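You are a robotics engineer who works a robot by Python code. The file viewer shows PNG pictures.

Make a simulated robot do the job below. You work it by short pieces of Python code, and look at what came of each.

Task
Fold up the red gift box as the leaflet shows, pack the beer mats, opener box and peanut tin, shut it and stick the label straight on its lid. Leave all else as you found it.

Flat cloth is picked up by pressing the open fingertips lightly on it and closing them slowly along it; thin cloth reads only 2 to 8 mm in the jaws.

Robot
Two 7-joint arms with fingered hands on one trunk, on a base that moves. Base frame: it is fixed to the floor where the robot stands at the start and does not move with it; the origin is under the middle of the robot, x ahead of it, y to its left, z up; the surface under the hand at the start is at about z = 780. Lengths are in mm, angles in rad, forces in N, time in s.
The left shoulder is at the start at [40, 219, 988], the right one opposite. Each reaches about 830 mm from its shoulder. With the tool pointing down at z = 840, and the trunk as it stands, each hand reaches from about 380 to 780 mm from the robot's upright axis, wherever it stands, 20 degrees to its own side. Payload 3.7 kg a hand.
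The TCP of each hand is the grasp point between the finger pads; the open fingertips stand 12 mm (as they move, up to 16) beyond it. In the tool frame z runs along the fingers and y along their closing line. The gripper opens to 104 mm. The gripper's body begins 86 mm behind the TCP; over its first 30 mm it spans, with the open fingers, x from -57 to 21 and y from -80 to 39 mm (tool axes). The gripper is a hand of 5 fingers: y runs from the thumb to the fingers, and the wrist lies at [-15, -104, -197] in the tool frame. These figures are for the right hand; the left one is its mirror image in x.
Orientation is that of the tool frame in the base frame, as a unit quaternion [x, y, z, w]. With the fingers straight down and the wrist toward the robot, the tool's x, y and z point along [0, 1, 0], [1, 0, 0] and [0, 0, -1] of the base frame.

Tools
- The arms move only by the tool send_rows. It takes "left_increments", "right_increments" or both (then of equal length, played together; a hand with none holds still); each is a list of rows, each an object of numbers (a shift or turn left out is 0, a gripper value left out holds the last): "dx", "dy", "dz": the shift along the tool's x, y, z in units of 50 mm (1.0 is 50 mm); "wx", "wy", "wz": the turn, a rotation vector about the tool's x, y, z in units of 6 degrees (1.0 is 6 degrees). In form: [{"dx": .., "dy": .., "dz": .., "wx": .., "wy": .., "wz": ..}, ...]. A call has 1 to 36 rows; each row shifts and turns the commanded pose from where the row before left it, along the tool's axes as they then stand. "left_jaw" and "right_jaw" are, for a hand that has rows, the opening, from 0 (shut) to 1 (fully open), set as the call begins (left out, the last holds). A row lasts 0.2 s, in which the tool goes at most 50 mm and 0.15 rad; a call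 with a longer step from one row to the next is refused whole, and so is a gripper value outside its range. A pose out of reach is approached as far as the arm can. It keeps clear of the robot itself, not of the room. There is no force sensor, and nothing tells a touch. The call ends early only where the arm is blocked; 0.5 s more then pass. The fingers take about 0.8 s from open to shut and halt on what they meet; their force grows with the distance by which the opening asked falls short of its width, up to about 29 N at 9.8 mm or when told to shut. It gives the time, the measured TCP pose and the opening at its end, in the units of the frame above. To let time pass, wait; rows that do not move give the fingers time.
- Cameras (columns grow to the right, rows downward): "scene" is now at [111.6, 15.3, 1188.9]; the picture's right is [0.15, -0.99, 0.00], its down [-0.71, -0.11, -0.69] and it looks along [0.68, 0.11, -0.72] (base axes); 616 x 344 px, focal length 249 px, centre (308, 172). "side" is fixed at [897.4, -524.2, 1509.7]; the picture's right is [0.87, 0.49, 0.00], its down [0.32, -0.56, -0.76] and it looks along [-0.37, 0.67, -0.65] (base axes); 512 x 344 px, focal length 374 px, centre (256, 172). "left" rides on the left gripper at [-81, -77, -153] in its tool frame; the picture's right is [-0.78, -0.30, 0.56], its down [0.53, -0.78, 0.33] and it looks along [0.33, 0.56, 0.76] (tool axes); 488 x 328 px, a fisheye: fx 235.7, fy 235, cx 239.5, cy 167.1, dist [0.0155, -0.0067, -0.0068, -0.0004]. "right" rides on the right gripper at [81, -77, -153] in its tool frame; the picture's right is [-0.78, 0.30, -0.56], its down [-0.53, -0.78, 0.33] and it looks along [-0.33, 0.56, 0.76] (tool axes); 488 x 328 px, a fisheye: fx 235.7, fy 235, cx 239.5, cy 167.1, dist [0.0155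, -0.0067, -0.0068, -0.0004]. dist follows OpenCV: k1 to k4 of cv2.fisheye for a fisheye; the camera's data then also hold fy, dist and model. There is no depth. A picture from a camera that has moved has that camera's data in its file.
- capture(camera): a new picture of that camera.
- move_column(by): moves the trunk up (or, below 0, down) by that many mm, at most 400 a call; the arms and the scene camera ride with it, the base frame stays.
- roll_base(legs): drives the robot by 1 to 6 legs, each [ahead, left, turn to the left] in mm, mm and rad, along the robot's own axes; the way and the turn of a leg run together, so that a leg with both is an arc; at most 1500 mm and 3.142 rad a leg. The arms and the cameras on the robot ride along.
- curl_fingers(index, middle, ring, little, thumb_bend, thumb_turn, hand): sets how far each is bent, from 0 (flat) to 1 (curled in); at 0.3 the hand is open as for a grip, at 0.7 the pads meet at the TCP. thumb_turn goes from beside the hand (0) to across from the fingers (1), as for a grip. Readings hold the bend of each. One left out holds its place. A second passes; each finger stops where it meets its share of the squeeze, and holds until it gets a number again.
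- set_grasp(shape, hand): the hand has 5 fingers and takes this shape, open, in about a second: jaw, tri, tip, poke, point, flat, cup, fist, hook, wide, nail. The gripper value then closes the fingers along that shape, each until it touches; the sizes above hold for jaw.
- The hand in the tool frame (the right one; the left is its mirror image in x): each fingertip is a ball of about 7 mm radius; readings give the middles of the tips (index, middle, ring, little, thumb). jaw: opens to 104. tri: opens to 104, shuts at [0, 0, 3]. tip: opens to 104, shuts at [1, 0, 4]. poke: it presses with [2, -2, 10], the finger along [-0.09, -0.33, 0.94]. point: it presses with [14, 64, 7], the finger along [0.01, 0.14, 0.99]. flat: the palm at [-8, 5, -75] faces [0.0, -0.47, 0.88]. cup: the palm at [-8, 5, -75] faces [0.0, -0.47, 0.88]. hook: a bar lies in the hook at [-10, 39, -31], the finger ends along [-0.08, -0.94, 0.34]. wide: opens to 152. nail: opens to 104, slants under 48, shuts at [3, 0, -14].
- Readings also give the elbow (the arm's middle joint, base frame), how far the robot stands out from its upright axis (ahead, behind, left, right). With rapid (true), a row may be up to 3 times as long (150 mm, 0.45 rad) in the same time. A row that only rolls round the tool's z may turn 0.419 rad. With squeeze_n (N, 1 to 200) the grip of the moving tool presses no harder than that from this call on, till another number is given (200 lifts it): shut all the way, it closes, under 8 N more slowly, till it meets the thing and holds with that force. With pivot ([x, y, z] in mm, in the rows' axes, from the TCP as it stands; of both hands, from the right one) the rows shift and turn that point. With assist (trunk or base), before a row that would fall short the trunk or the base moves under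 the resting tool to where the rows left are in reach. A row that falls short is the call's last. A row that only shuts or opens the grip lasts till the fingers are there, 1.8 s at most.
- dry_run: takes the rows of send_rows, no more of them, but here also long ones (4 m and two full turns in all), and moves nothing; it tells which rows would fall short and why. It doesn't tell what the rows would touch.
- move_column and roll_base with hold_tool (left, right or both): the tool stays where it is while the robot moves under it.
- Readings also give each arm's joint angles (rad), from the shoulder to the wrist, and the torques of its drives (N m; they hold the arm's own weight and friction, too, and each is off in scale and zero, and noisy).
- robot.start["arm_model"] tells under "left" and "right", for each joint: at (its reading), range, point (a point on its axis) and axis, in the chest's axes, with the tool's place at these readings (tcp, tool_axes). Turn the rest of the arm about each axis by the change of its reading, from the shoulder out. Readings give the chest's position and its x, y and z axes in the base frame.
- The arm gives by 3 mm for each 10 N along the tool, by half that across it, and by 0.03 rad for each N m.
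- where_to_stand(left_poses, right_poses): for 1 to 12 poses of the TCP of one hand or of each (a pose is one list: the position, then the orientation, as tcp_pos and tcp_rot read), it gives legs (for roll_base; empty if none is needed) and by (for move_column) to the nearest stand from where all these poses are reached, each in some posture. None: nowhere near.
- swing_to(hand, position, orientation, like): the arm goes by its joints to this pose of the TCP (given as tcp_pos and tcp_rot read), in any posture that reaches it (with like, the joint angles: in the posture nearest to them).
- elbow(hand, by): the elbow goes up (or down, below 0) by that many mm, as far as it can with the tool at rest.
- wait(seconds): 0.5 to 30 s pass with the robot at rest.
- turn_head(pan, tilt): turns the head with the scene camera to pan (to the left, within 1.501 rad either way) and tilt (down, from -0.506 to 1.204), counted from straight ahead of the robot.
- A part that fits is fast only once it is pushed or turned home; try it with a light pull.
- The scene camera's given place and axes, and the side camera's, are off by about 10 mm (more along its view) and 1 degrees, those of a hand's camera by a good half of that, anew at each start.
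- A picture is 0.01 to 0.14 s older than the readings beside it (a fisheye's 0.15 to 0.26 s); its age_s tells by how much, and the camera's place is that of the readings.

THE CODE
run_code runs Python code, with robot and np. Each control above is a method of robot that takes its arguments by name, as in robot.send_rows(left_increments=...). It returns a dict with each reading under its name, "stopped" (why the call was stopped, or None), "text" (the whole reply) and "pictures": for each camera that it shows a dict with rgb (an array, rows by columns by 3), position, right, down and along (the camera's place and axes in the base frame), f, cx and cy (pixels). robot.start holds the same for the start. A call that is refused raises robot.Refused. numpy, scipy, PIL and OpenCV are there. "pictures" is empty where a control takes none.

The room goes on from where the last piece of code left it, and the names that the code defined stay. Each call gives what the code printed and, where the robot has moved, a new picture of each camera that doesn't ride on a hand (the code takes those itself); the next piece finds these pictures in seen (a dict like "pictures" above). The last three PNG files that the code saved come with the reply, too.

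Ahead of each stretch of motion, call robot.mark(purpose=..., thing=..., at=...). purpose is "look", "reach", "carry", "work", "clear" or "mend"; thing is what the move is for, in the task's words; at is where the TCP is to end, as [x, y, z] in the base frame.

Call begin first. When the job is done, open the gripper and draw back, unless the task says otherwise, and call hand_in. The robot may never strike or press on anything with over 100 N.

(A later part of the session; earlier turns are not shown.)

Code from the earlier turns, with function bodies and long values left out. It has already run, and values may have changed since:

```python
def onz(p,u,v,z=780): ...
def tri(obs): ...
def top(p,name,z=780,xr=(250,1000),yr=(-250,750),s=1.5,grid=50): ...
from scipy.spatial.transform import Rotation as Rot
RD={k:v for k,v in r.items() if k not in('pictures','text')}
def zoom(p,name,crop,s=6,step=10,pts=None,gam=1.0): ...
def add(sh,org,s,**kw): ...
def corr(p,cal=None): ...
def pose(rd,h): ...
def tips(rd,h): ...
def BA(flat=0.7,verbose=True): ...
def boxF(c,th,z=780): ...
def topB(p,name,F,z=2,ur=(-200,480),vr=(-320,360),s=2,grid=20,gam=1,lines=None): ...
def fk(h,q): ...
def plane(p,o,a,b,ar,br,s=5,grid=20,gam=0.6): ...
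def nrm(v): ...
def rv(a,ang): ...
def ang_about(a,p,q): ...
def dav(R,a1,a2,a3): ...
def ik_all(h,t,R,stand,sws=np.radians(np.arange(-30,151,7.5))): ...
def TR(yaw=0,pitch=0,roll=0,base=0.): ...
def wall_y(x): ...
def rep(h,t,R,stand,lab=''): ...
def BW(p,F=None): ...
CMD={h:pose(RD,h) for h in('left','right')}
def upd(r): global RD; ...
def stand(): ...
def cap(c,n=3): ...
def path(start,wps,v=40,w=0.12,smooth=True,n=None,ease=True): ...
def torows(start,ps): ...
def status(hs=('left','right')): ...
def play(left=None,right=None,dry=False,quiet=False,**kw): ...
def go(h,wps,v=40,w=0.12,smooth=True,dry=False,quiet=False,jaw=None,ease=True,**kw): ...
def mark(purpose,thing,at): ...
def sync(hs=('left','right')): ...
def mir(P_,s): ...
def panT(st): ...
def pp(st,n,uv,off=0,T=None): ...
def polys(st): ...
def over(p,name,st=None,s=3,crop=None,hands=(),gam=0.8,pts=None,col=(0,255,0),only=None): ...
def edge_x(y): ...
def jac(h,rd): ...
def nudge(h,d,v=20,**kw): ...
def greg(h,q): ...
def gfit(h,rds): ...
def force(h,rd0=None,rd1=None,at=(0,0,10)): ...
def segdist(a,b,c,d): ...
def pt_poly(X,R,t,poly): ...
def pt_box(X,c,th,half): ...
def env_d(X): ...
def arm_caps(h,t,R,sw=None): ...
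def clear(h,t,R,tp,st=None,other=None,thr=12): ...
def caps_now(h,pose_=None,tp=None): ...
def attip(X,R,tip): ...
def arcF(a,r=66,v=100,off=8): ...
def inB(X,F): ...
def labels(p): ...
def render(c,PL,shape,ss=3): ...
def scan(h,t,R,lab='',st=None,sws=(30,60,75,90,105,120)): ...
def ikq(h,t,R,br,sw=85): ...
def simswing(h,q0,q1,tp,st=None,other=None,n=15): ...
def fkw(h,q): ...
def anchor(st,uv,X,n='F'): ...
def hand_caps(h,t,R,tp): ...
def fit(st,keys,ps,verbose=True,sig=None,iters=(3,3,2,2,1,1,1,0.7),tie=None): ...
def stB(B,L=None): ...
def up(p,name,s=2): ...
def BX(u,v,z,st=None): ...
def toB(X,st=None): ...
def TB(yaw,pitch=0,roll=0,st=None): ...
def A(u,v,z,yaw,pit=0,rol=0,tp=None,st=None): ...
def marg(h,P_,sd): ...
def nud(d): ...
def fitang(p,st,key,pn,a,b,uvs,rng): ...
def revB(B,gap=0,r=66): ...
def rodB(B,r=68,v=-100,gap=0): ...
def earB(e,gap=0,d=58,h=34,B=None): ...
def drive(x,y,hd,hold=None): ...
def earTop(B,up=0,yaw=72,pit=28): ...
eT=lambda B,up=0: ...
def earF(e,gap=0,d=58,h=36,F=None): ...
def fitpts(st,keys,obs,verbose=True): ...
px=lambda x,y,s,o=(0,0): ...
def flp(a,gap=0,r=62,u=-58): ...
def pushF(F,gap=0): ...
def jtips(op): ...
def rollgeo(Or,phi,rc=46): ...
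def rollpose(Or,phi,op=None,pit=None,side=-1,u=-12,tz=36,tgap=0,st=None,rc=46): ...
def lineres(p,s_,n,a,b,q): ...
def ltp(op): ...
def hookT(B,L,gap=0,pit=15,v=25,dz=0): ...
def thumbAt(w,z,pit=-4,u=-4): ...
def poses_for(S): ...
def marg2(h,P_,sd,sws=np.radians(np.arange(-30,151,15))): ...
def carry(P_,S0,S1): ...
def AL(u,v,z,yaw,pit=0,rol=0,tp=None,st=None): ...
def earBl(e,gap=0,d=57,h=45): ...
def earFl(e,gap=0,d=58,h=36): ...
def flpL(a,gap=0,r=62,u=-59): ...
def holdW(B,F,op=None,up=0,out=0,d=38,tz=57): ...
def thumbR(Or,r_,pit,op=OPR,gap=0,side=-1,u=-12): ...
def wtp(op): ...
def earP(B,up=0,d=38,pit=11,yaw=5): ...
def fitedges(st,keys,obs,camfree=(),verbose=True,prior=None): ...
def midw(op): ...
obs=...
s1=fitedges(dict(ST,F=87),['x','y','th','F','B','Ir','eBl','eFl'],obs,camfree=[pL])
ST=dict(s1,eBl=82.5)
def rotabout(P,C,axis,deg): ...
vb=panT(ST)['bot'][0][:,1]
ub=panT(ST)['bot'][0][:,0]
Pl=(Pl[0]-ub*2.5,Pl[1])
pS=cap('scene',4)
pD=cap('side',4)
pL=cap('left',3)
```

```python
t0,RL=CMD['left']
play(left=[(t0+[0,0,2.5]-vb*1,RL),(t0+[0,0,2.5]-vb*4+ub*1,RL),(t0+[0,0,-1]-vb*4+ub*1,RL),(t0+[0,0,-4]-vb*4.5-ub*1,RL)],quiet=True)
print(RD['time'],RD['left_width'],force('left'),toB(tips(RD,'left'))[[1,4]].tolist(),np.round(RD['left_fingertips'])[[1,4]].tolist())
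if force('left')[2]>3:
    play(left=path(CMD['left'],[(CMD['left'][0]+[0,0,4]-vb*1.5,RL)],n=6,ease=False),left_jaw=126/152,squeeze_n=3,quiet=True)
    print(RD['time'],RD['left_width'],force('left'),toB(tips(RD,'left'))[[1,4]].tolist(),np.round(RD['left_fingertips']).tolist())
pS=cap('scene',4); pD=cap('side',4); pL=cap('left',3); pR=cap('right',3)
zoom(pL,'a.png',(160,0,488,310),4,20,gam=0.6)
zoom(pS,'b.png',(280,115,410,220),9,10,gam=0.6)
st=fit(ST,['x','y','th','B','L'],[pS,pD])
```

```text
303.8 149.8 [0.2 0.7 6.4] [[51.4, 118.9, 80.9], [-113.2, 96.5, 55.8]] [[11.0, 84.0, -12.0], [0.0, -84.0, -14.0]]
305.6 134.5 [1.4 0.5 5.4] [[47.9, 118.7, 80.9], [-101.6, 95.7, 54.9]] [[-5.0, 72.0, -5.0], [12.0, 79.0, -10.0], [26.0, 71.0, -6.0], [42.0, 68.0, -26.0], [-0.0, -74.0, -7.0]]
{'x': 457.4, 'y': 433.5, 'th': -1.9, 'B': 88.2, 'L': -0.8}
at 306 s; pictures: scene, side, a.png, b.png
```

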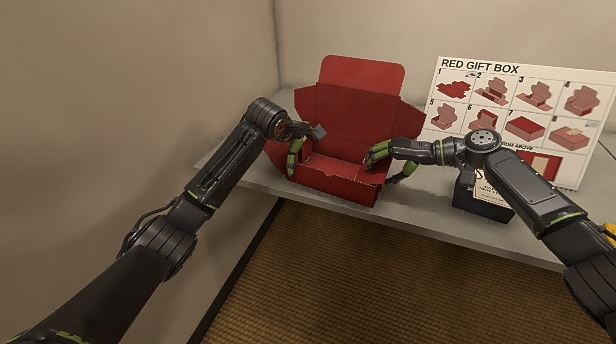

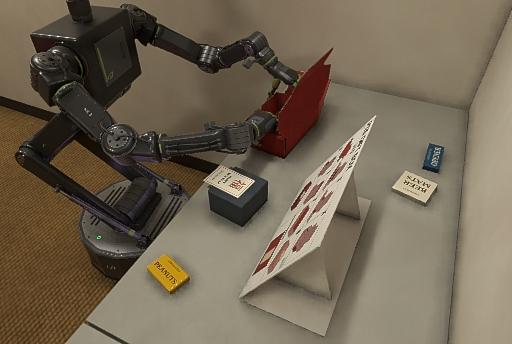

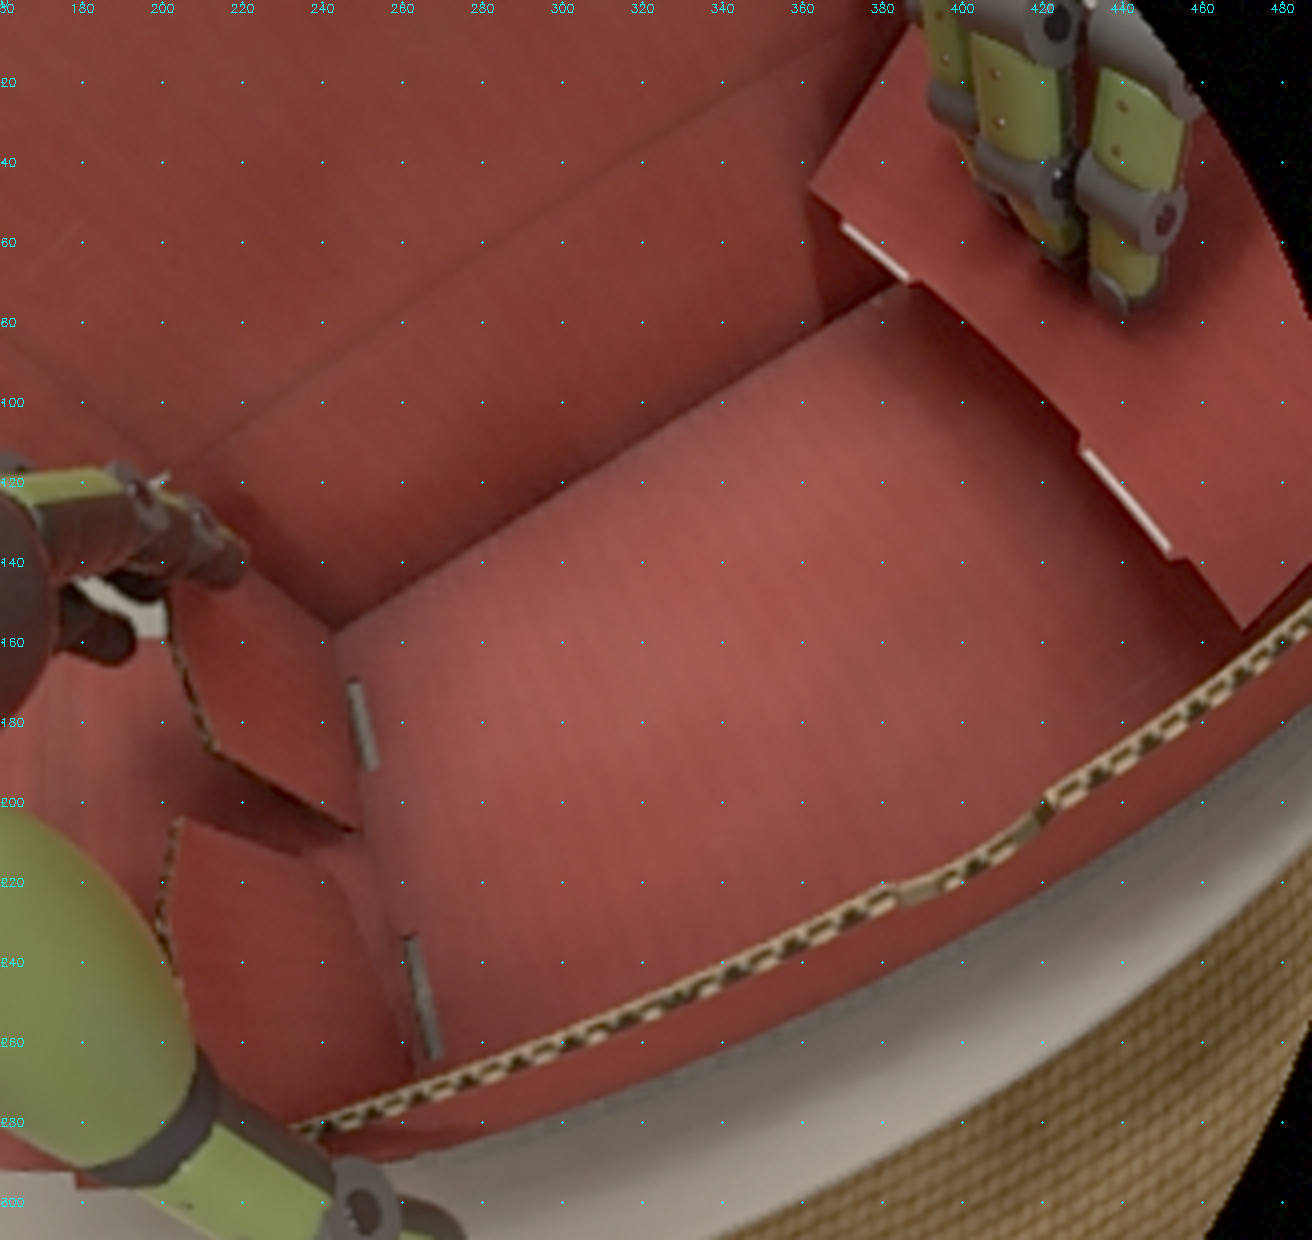

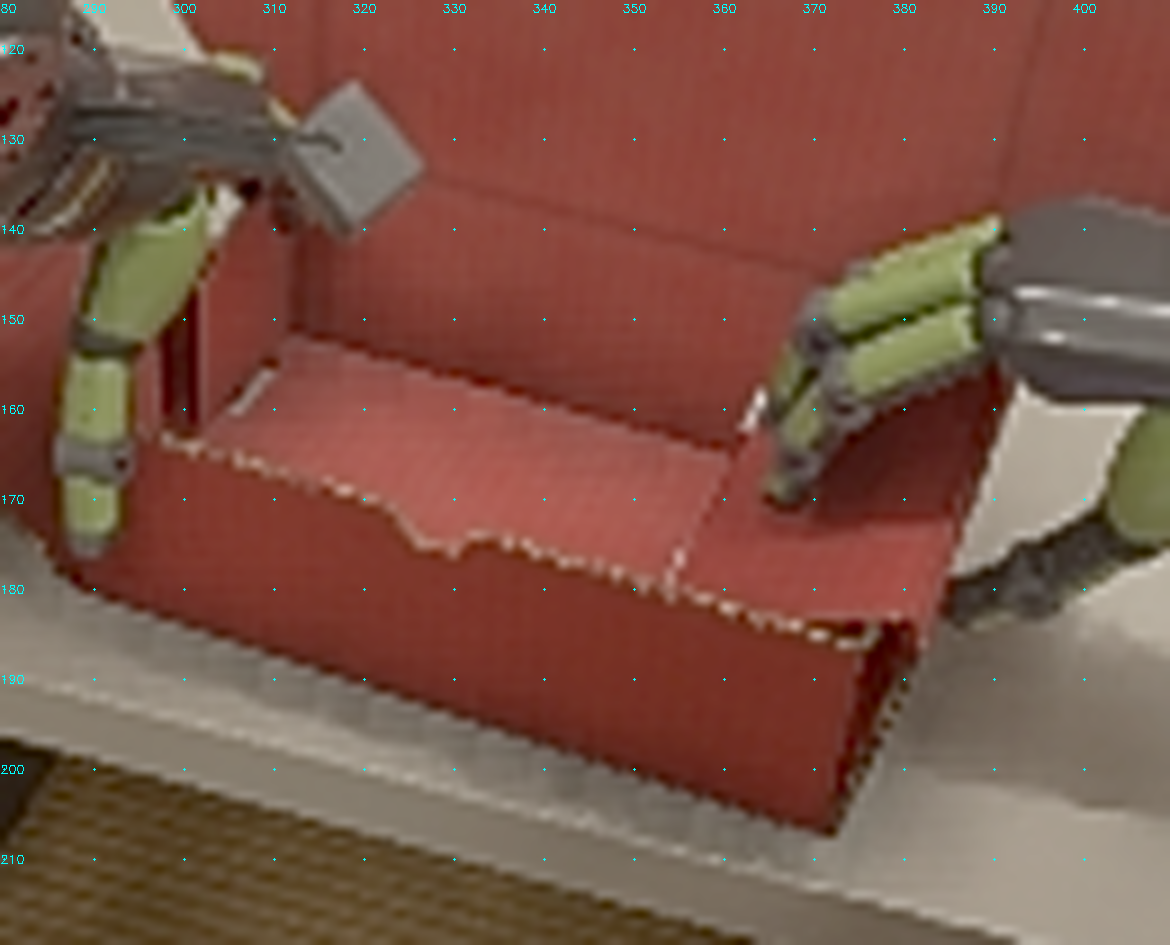

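```python
r=upd(robot.wait(seconds=0.5))
print(RD['time'],RD['left_width'],force('left'),toB(tips(RD,'left'))[[1,4]].tolist(),np.round(RD['left_fingertips']).tolist())
pS=cap('scene',4); pD=cap('side',4); pL=cap('left',3); pR=cap('right',3)
zoom(pL,'a.png',(160,0,488,310),4,20,gam=0.6)
zoom(pR,'b.png',(100,40,400,328),4,20,gam=0.6)
st=fit(ST,['x','y','th','B','L'],[pS,pD])
```

```text
306.5 129.4 [0.9 0.7 7.5] [[43.6, 117.4, 80.8], [-98.6, 94.9, 56.1]] [[-6.0, 68.0, -3.0], [12.0, 76.0, -6.0], [26.0, 71.0, -6.0], [42.0, 68.0, -26.0], [-0.0, -70.0, -5.0]]
{'x': 458.4, 'y': 433.8, 'th': -2.0, 'B': 91.9, 'L': -3.2}
at 307 s; pictures: scene, side, a.png, b.png
```

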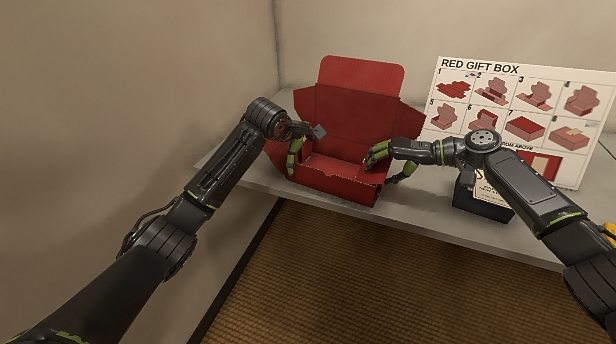

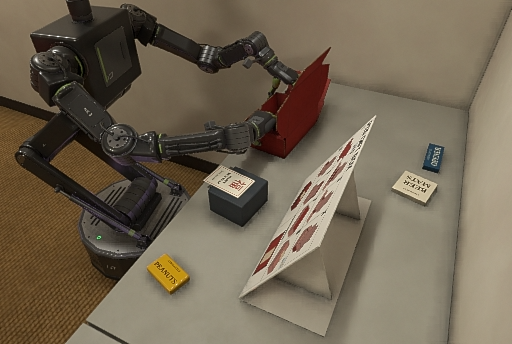

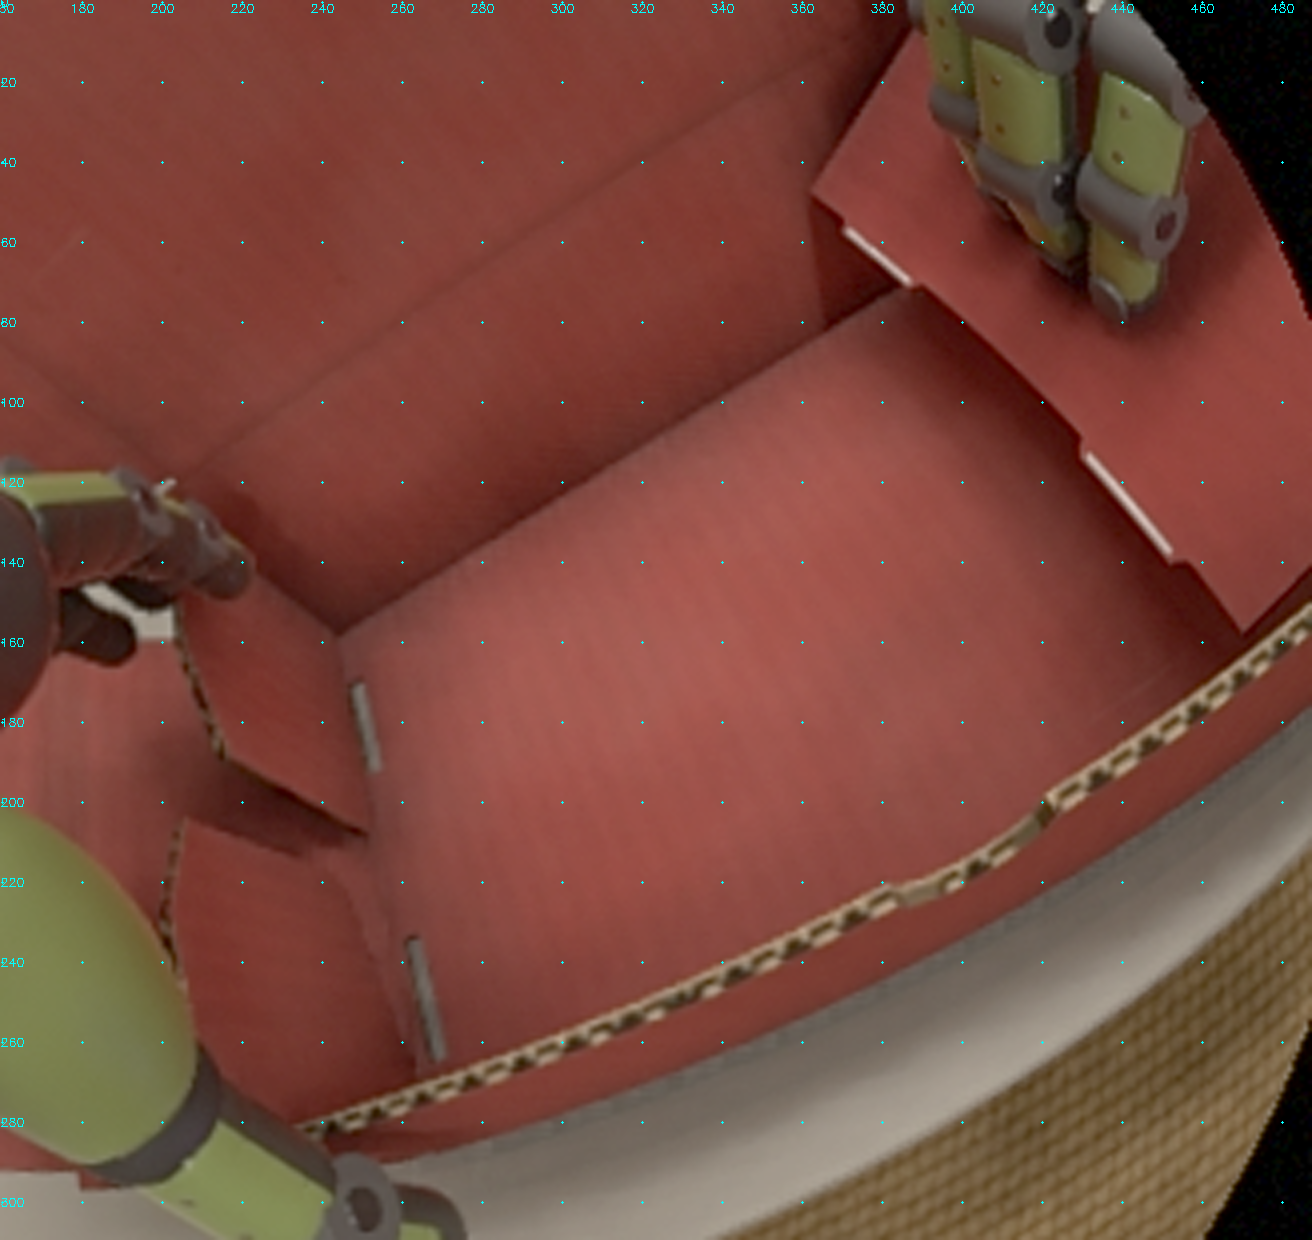

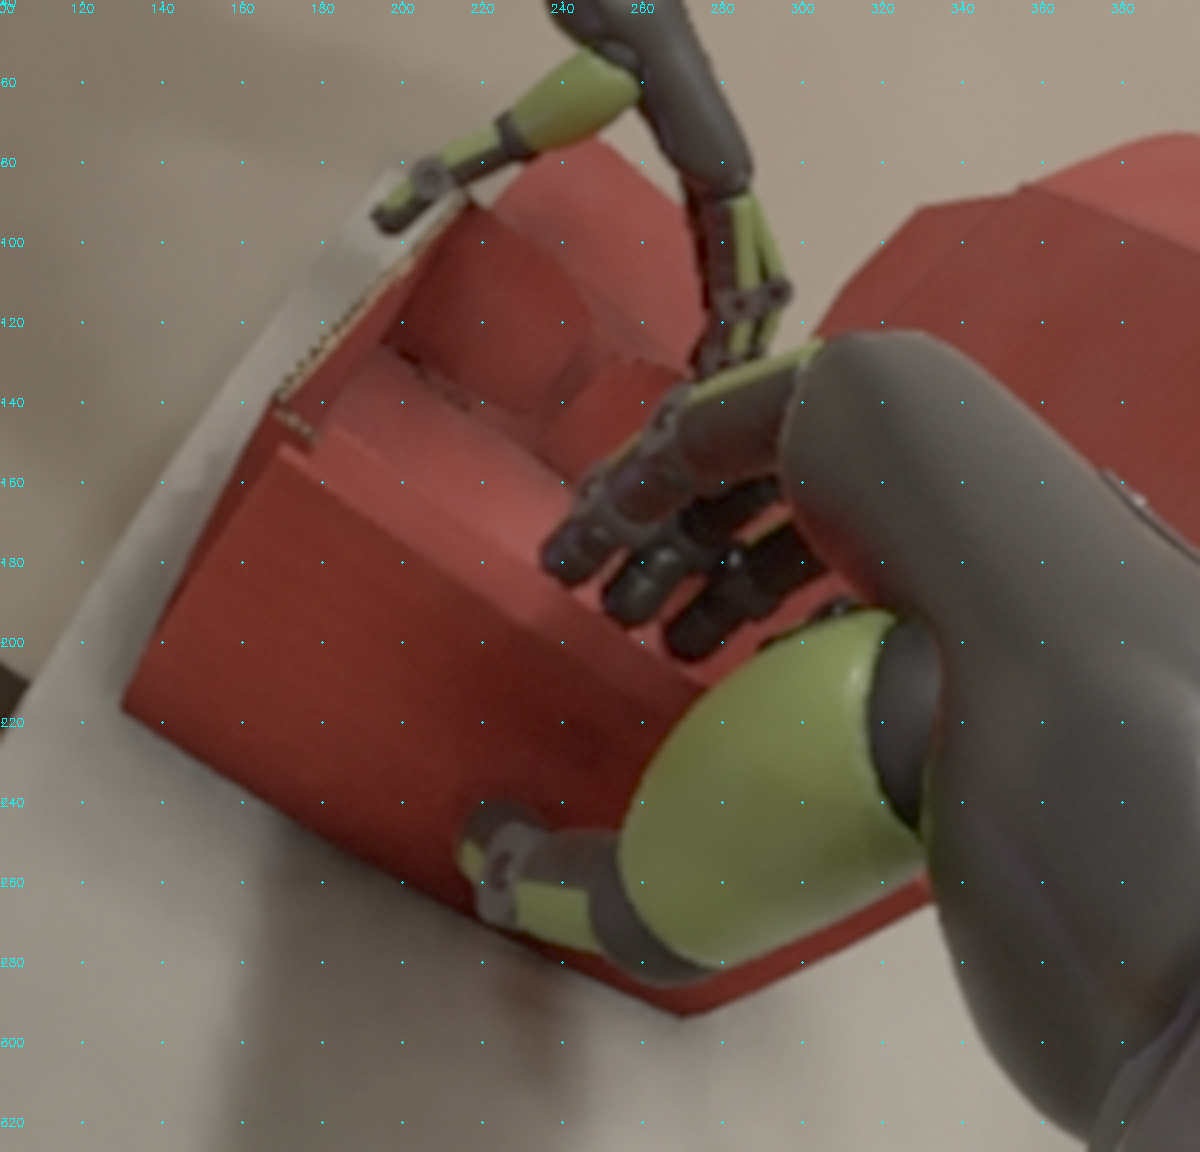

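```python
obs=[(pL,'F',(-153,-117),(-153,117),0,[(238,282),(300,259),(380,224),(425,198.5),(460,173),(486,153)]),
(pL,'bot',(-77.5,-117),(-77.5,117),-1,[(280,285.5),(360,256),(440,211),(486,177)]),
(pL,'bot',(75.2,-117),(75.2,117),1.3,[(254,152),(320,111),(380,74)]),
(pL,'bot',(75.2,115.7),None,1.3,(244,158.3)),
(pL,'bot',(56,114.5),None,1.3,(249,170)),(pL,'bot',(25,114.5),None,1.3,(253,192.5)),(pL,'bot',(-25,114.5),None,1.3,(262.7,233.7)),(pL,'bot',(-56,114.5),None,1.3,(269,264.5)),
(pL,'B',(153,-117),(153,117),1.3,[(215,111),(300,53),(360,16)])]
s1=fitedges(dict(ST,F=87,B=90),['x','y','th','F','B'],obs,camfree=[pL],prior={'x':1,'y':1,'th':0.3})
ST=dict(s1,eBl=89)
Pl=rotabout(CMD['left'],tips(RD,'left')[1],vb,-5.0)
mark('work','front wall of the gift box',Pl[0])
play(left=path(CMD['left'],[Pl],n=4),quiet=True)
print(RD['time'],RD['left_width'],force('left'),toB(tips(RD,'left'))[[1,4]].tolist(),np.round(RD['left_fingertips'])[[1,4]].tolist())
pS=cap('scene',4); pD=cap('side',4); pL=cap('left',3); pR=cap('right',3)
zoom(pL,'a.png',(160,0,488,310),4,20,gam=0.6)
zoom(pR,'b.png',(100,40,400,328),4,20,gam=0.6)
st=fit(ST,['x','y','th','B','L'],[pS,pD])
```

```text
{'x': 458.1, 'y': 431.9, 'th': -1.8, 'F': 86.0, 'B': 89.3} [-0.5  0.1 -0.2 -0.5  0.7 -0.6] res [-0.6  0.8 -0.5 -0.8  0.7  0.3  0.1 -1.   0.3  0.3  0.2  0.1  0.1  0.4
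 -0.  -1.  -0.   0.1 -0.4 -0.   0.6  0.4  0.   1.  -0.6 -0.3  0.1 -0.1
  0.1 -0.7  0.1 -0.2 -0.2  0.2 -0.2]
307.9 125.7 [-0.4  0.4 10.1] [[42.9, 116.7, 80.4], [-96.3, 95.4, 44.7]] [[11.0, 73.0, -5.0], [-0.0, -72.0, -5.0]]
{'x': 458.3, 'y': 433.7, 'th': -2.0, 'B': 91.6, 'L': -1.6}
at 308 s; pictures: scene, side, a.png, b.png
```

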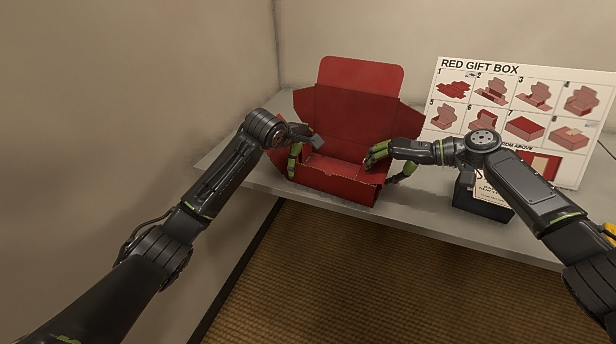

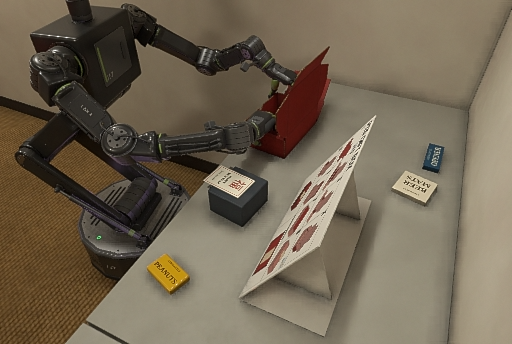

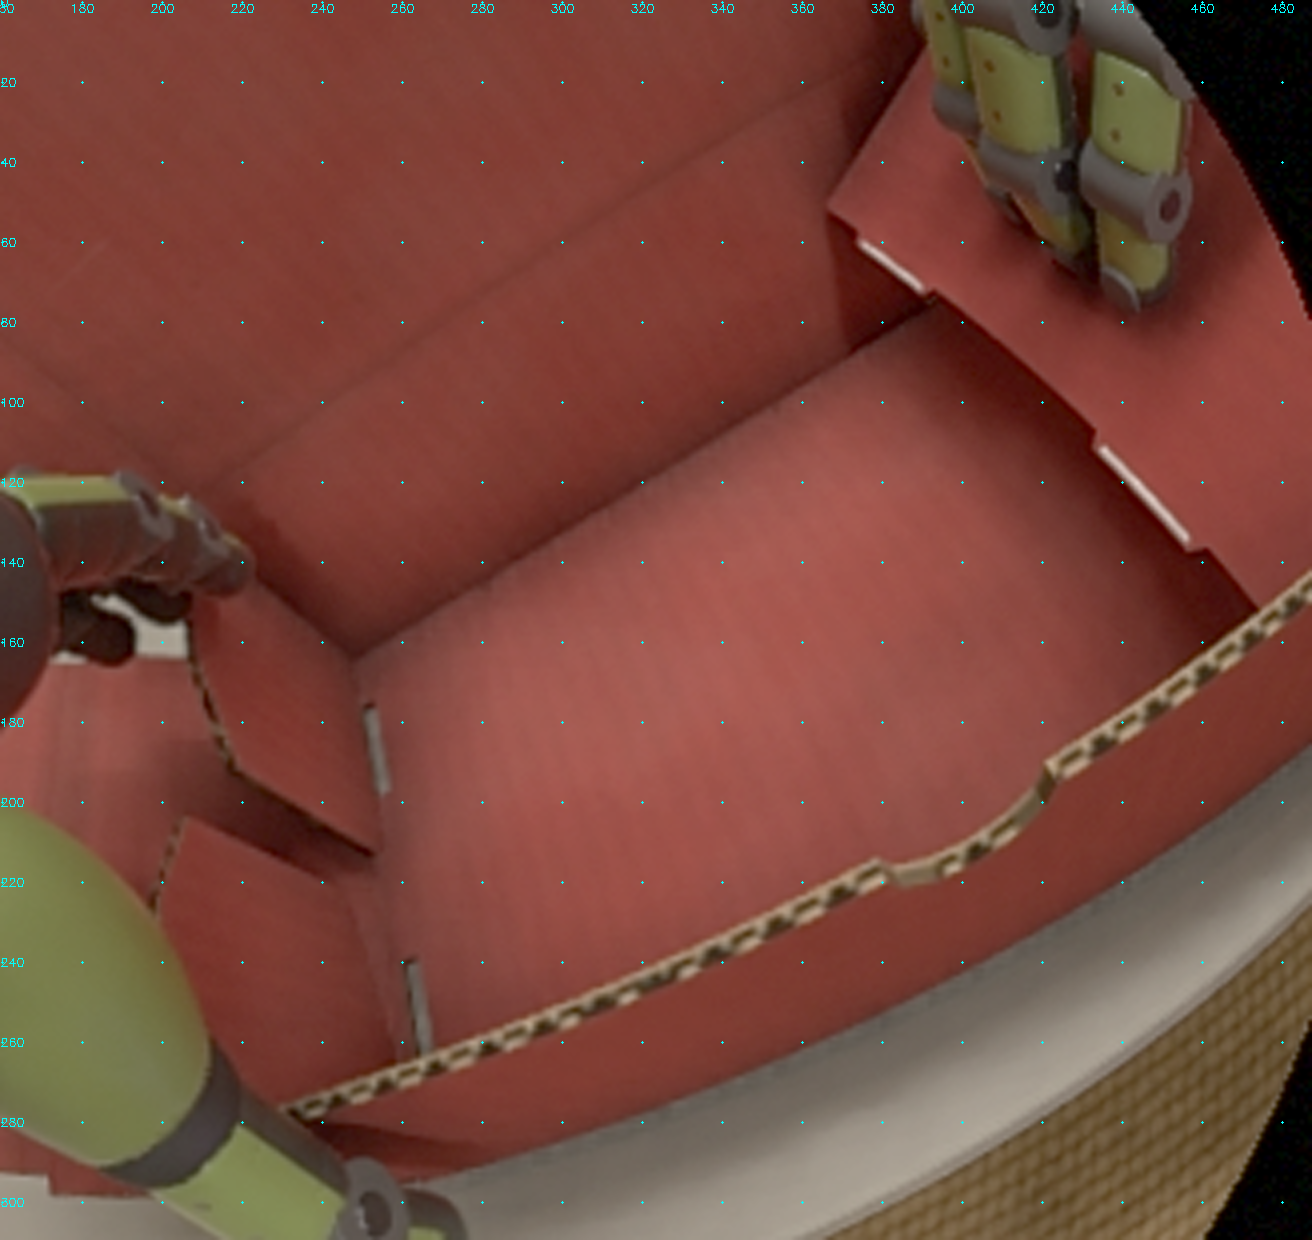

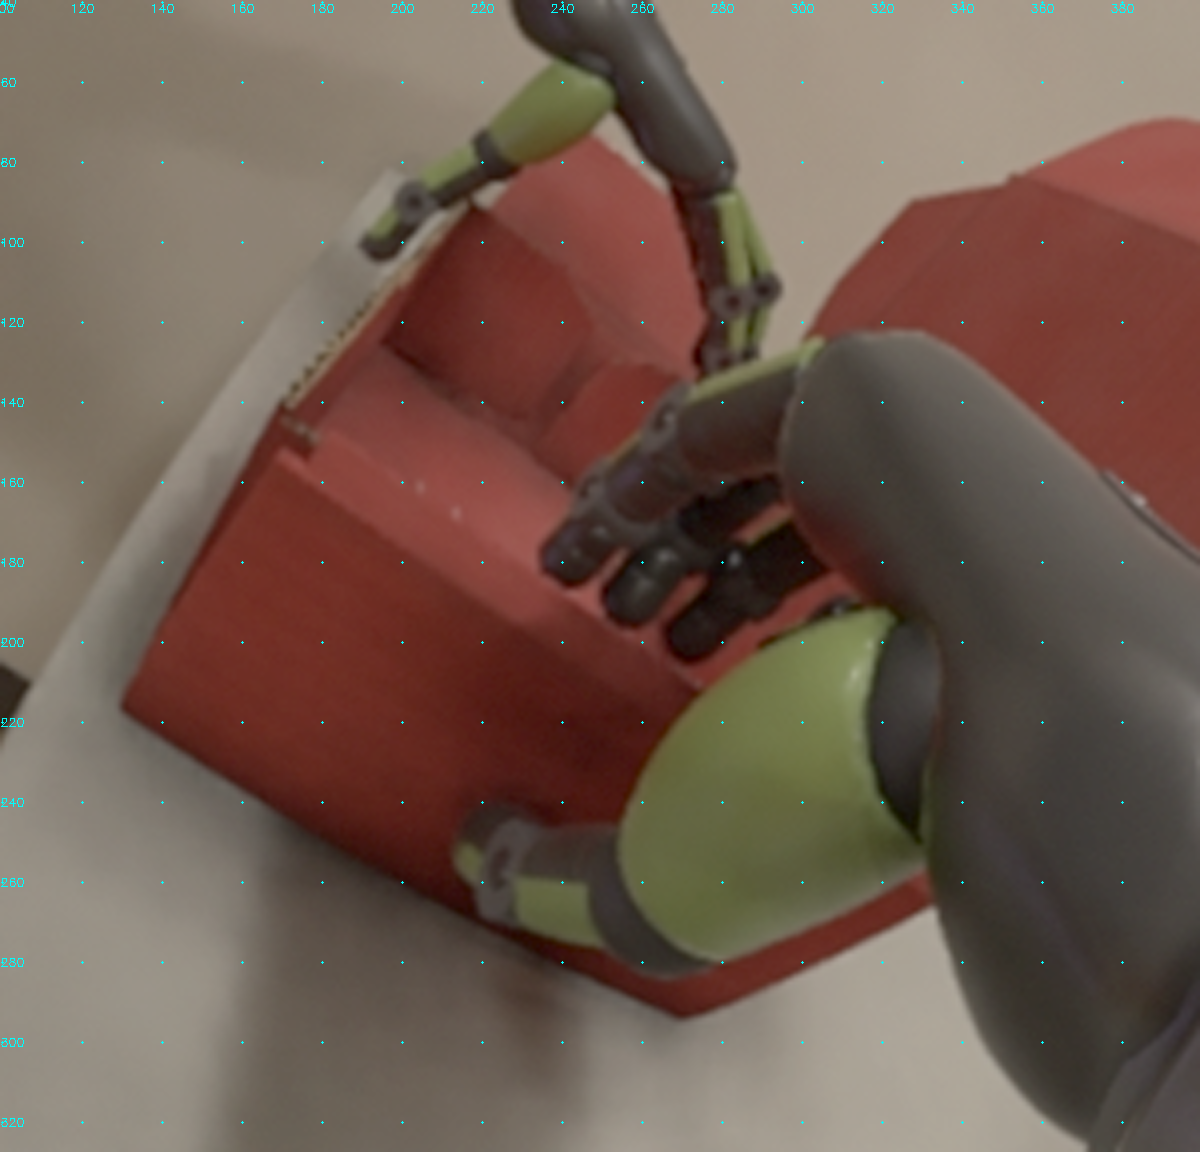

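```python
obs=[(pL,'F',(-153,-117),(-153,117),0,[(236,277.5),(300,252.7),(378,217),(425,190.5),(460,165),(486,145)]),
(pL,'bot',(-77.5,-117),(-77.5,117),-1,[(280,291.5),(360,263.5),(440,220.5),(486,187.5)]),
(pL,'bot',(75.2,-117),(75.2,117),1.3,[(258,158.5),(320,119),(385,79)]),
(pL,'bot',(75.2,115.7),None,1.3,(248,164.3)),
(pL,'bot',(56,114.5),None,1.3,(251.7,175.3)),(pL,'bot',(25,114.5),None,1.3,(255.5,198)),(pL,'bot',(-25,114.5),None,1.3,(262,239)),
(pL,'B',(153,-117),(153,117),1.3,[(218,114.5),(300,59),(365,19.5)])]
s1=fitedges(dict(ST,F=88,B=90),['x','y','th','F','B'],obs,camfree=[pL],prior={'x':1,'y':1,'th':0.3})
ST=dict(s1)
print(toB(tips(RD,'right')).tolist(),RD['right_width'],force('right'))
for phi in(120,135,150,165,175,180):
    (t,R),op,pit=rollpose(90,phi);print(phi,np.round(t),round(op),round(pit),clear('right',t,R,jtips(op),None,caps_now('left',pose(RD,'left'),RD['left_fingertips'])));rep('right',t,R,stand())
```

```text
{'x': 458.1, 'y': 431.8, 'th': -1.8, 'F': 86.9, 'B': 90.5} [-0.3  0.3 -0.2 -0.5  0.6 -1. ] res [-1.1  0.5 -0.1 -0.6  0.8  0.4  0.8 -0.5 -0.1 -0.5 -0.5  0.7  0.5  0.2
 -0.3 -0.5  0.1 -0.4 -0.8  0.4  0.8  1.4 -0.4 -0.9  0.1 -0.1  0.1 -0.5
  0.4 -0.2 -0.2  0.2 -0.3]
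[[-17.5, -82.5, 67.4], [-0.5, -82.4, 68.7], [15.1, -82.0, 69.7], [31.9, -88.9, 79.1], [-7.8, -136.4, 36.3]] 47.0 [ 0.2 -0.4  0.9]
120 [443. 331. 836.] 50 27 
           r wristloc [ 581. -238.  -74.] d=548  sw -30..142 best 60 m=0.86 q=[ 1.2  0.5 -1.   1.1  2.  -1.  -1.1] 
135 [443. 329. 830.] 40 18 
           r wristloc [ 586. -220.  -54.] d=550  sw -30..142 best 68 m=0.86 q=[ 1.3  0.5 -1.1  1.   1.9 -1.  -1. ] 
150 [443. 326. 826.] 30 10 
           r wristloc [ 592. -200.  -37.] d=555  sw -30..120 best 75 m=0.82 q=[ 1.4  0.4 -1.3  1.   1.9 -1.1 -0.9] 
165 [443. 321. 822.] 19 0 
           r wristloc [ 599. -174.  -21.] d=563  sw -30..128 best 90 m=0.77 q=[ 1.5  0.4 -1.6  0.9  2.  -1.1 -0.9] 
175 [443. 318. 820.] 12 -7 
           r wristloc [ 605. -154.  -11.] d=570  sw -30..135 best 90 m=0.70 q=[ 1.5  0.3 -1.6  0.9  1.9 -1.2 -0.8] 
180 [443. 316. 820.] 8 -11 
           r wristloc [ 608. -141.   -6.] d=575  sw -30..142 best 90 m=0.66 q=[ 1.6  0.3 -1.6  0.8  1.9 -1.2 -0.8]
at 308 s; pictures: none, as the robot has not moved
```

```python
P,op,pit=rollpose(90,120)
mark('work','right side wall of the gift box',P[0])
play(left=path(CMD['left'],[(CMD['left'][0]+[0,0,2]+ub*1.5,CMD['left'][1])],n=6,ease=False),right=path(CMD['right'],[P],n=6),left_jaw=116/152,quiet=True)
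print(RD['time'],RD['left_width'],force('left'),toB(tips(RD,'left'))[[1,4]].tolist(),np.round(RD['left_fingertips'])[[1,4]].tolist())
print(toB(tips(RD,'right')).tolist(),RD['right_width'],force('right'))
pS=cap('scene',4); pD=cap('side',4); pL=cap('left',3); pR=cap('right',3)
zoom(pL,'a.png',(160,0,488,310),4,20,gam=0.6)
zoom(pR,'b.png',(100,40,400,328),4,20,gam=0.6)
st=fit(ST,['x','y','th','B','L'],[pS,pD])
```

```text
309.8 125.8 [0.8 1.4 6.9] [[44.4, 119.3, 78.5], [-90.2, 98.0, 43.9]] [[12.0, 74.0, -4.0], [1.0, -66.0, -3.0]]
[[-16.7, -73.6, 63.2], [0.1, -75.2, 64.5], [15.7, -76.1, 65.4], [31.8, -83.7, 75.4], [-12.4, -130.2, 35.9]] 48.0 [-0.  -3.2  1.6]
{'x': 457.3, 'y': 435.6, 'th': -3.2, 'B': 91.6, 'L': -1.6}
at 310 s; pictures: scene, side, a.png, b.png
```

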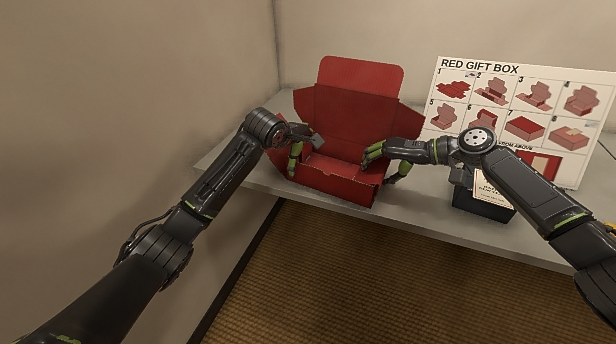

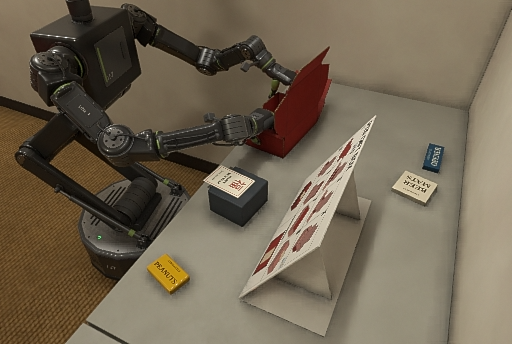

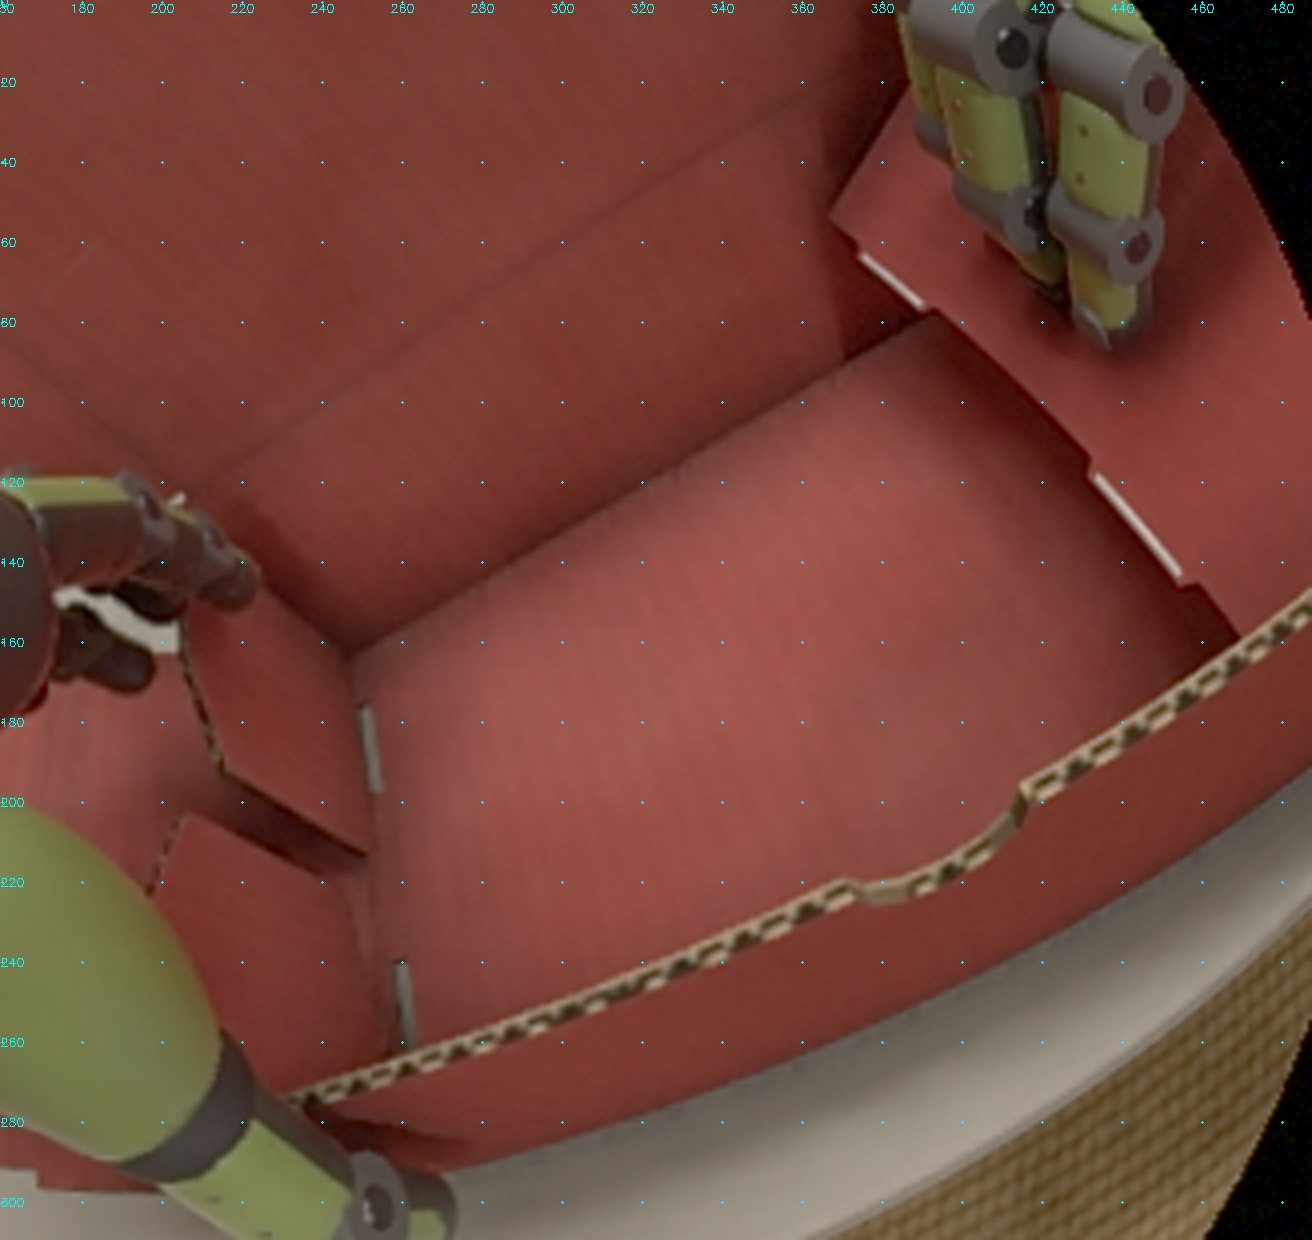

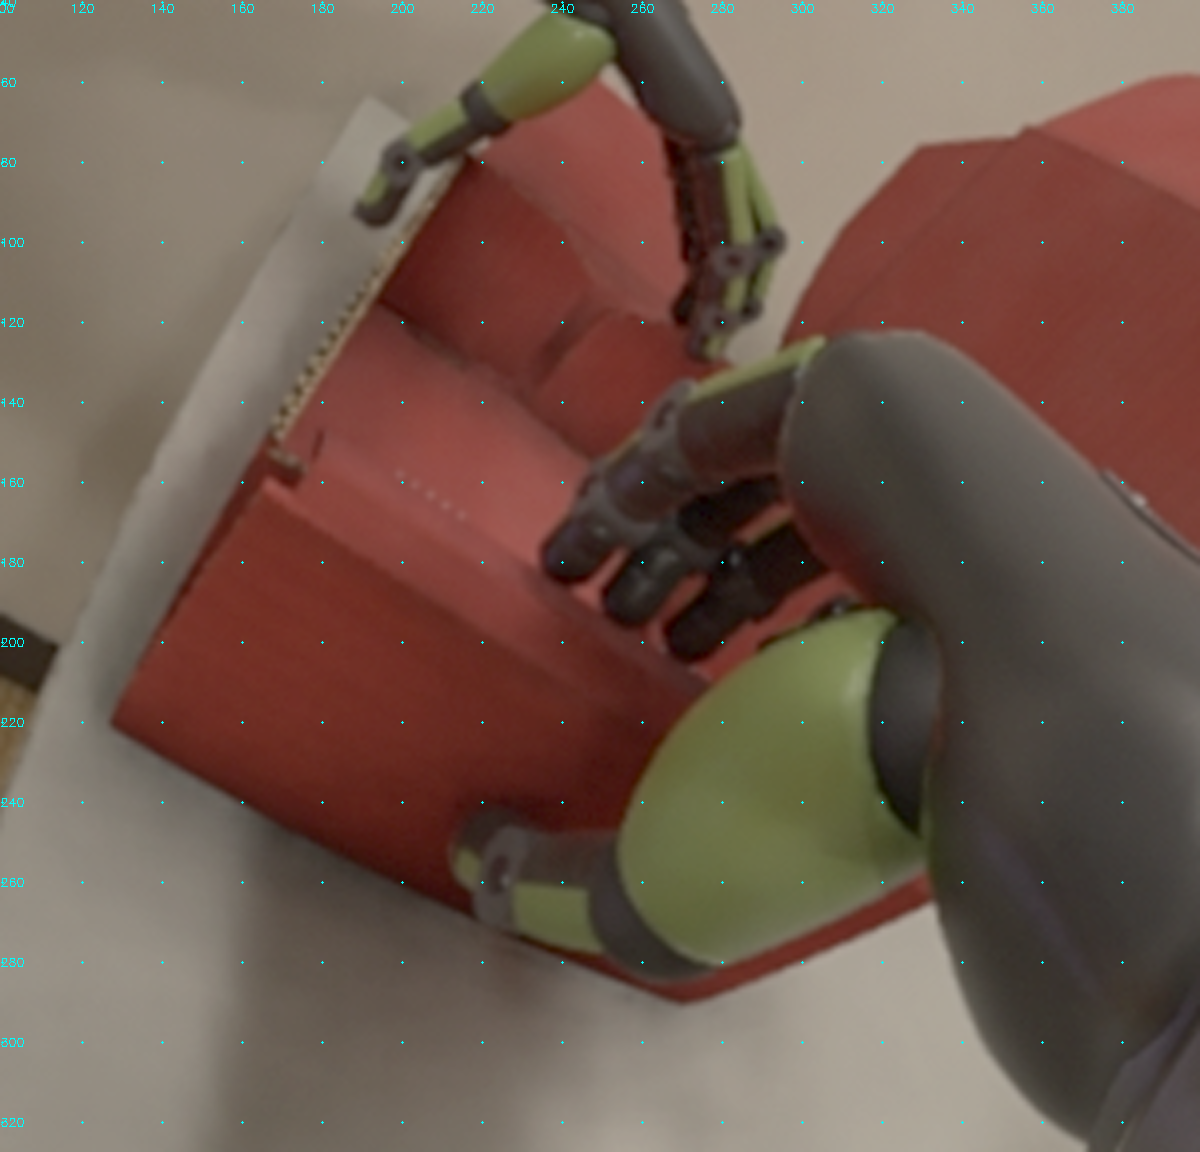

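```python
ST=dict(ST,x=457.1,y=433.7,th=-3.0,F=88.5)
mark('work','right inner side wall of the gift box',rollpose(90,180)[0][0])
for phi in(133,146,158,168):
    P,op,pit=rollpose(89,phi,tgap=1)
    play(right=path(CMD['right'],[P],n=2),right_jaw=op/104,quiet=True)
    fl=force('left');fr=force('right')
    print(phi,round(op),RD['right_width'],fr,fl,RD['left_width'],toB(tips(RD,'right'))[[1,4]].tolist(),toB(tips(RD,'left'))[1])
    if RD['right_width']>op+5 or np.linalg.norm(fr)>14 or fl[2]<2: break
pS=cap('scene',4); pD=cap('side',4); pL=cap('left',3); pR=cap('right',3)
zoom(pL,'a.png',(160,0,488,310),4,20,gam=0.6)
zoom(pR,'b.png',(100,40,400,328),4,20,gam=0.6)
zoom(pS,'c.png',(280,115,410,220),9,10,gam=0.6)
st=fit(ST,['x','y','th','B','L'],[pS,pD])
```

```text
133 42 41.1 [ 1.1 -0.9  5.3] [1.2 1.1 6.8] 125.8 [[0.1, -77.7, 58.7], [-10.0, -128.9, 38.9]] [ 42.9 118.5  78.1]
146 33 42.9 [ 2.2  1.7 13.8] [0.9 0.7 6.8] 125.8 [[0.3, -75.5, 59.0], [-10.6, -130.2, 44.5]] [ 43.1 118.3  80.4]
{'x': 456.2, 'y': 437.8, 'th': -4.2, 'B': 92.5, 'L': -5.4}
at 312 s; pictures: scene, side, a.png, b.png, c.png
```

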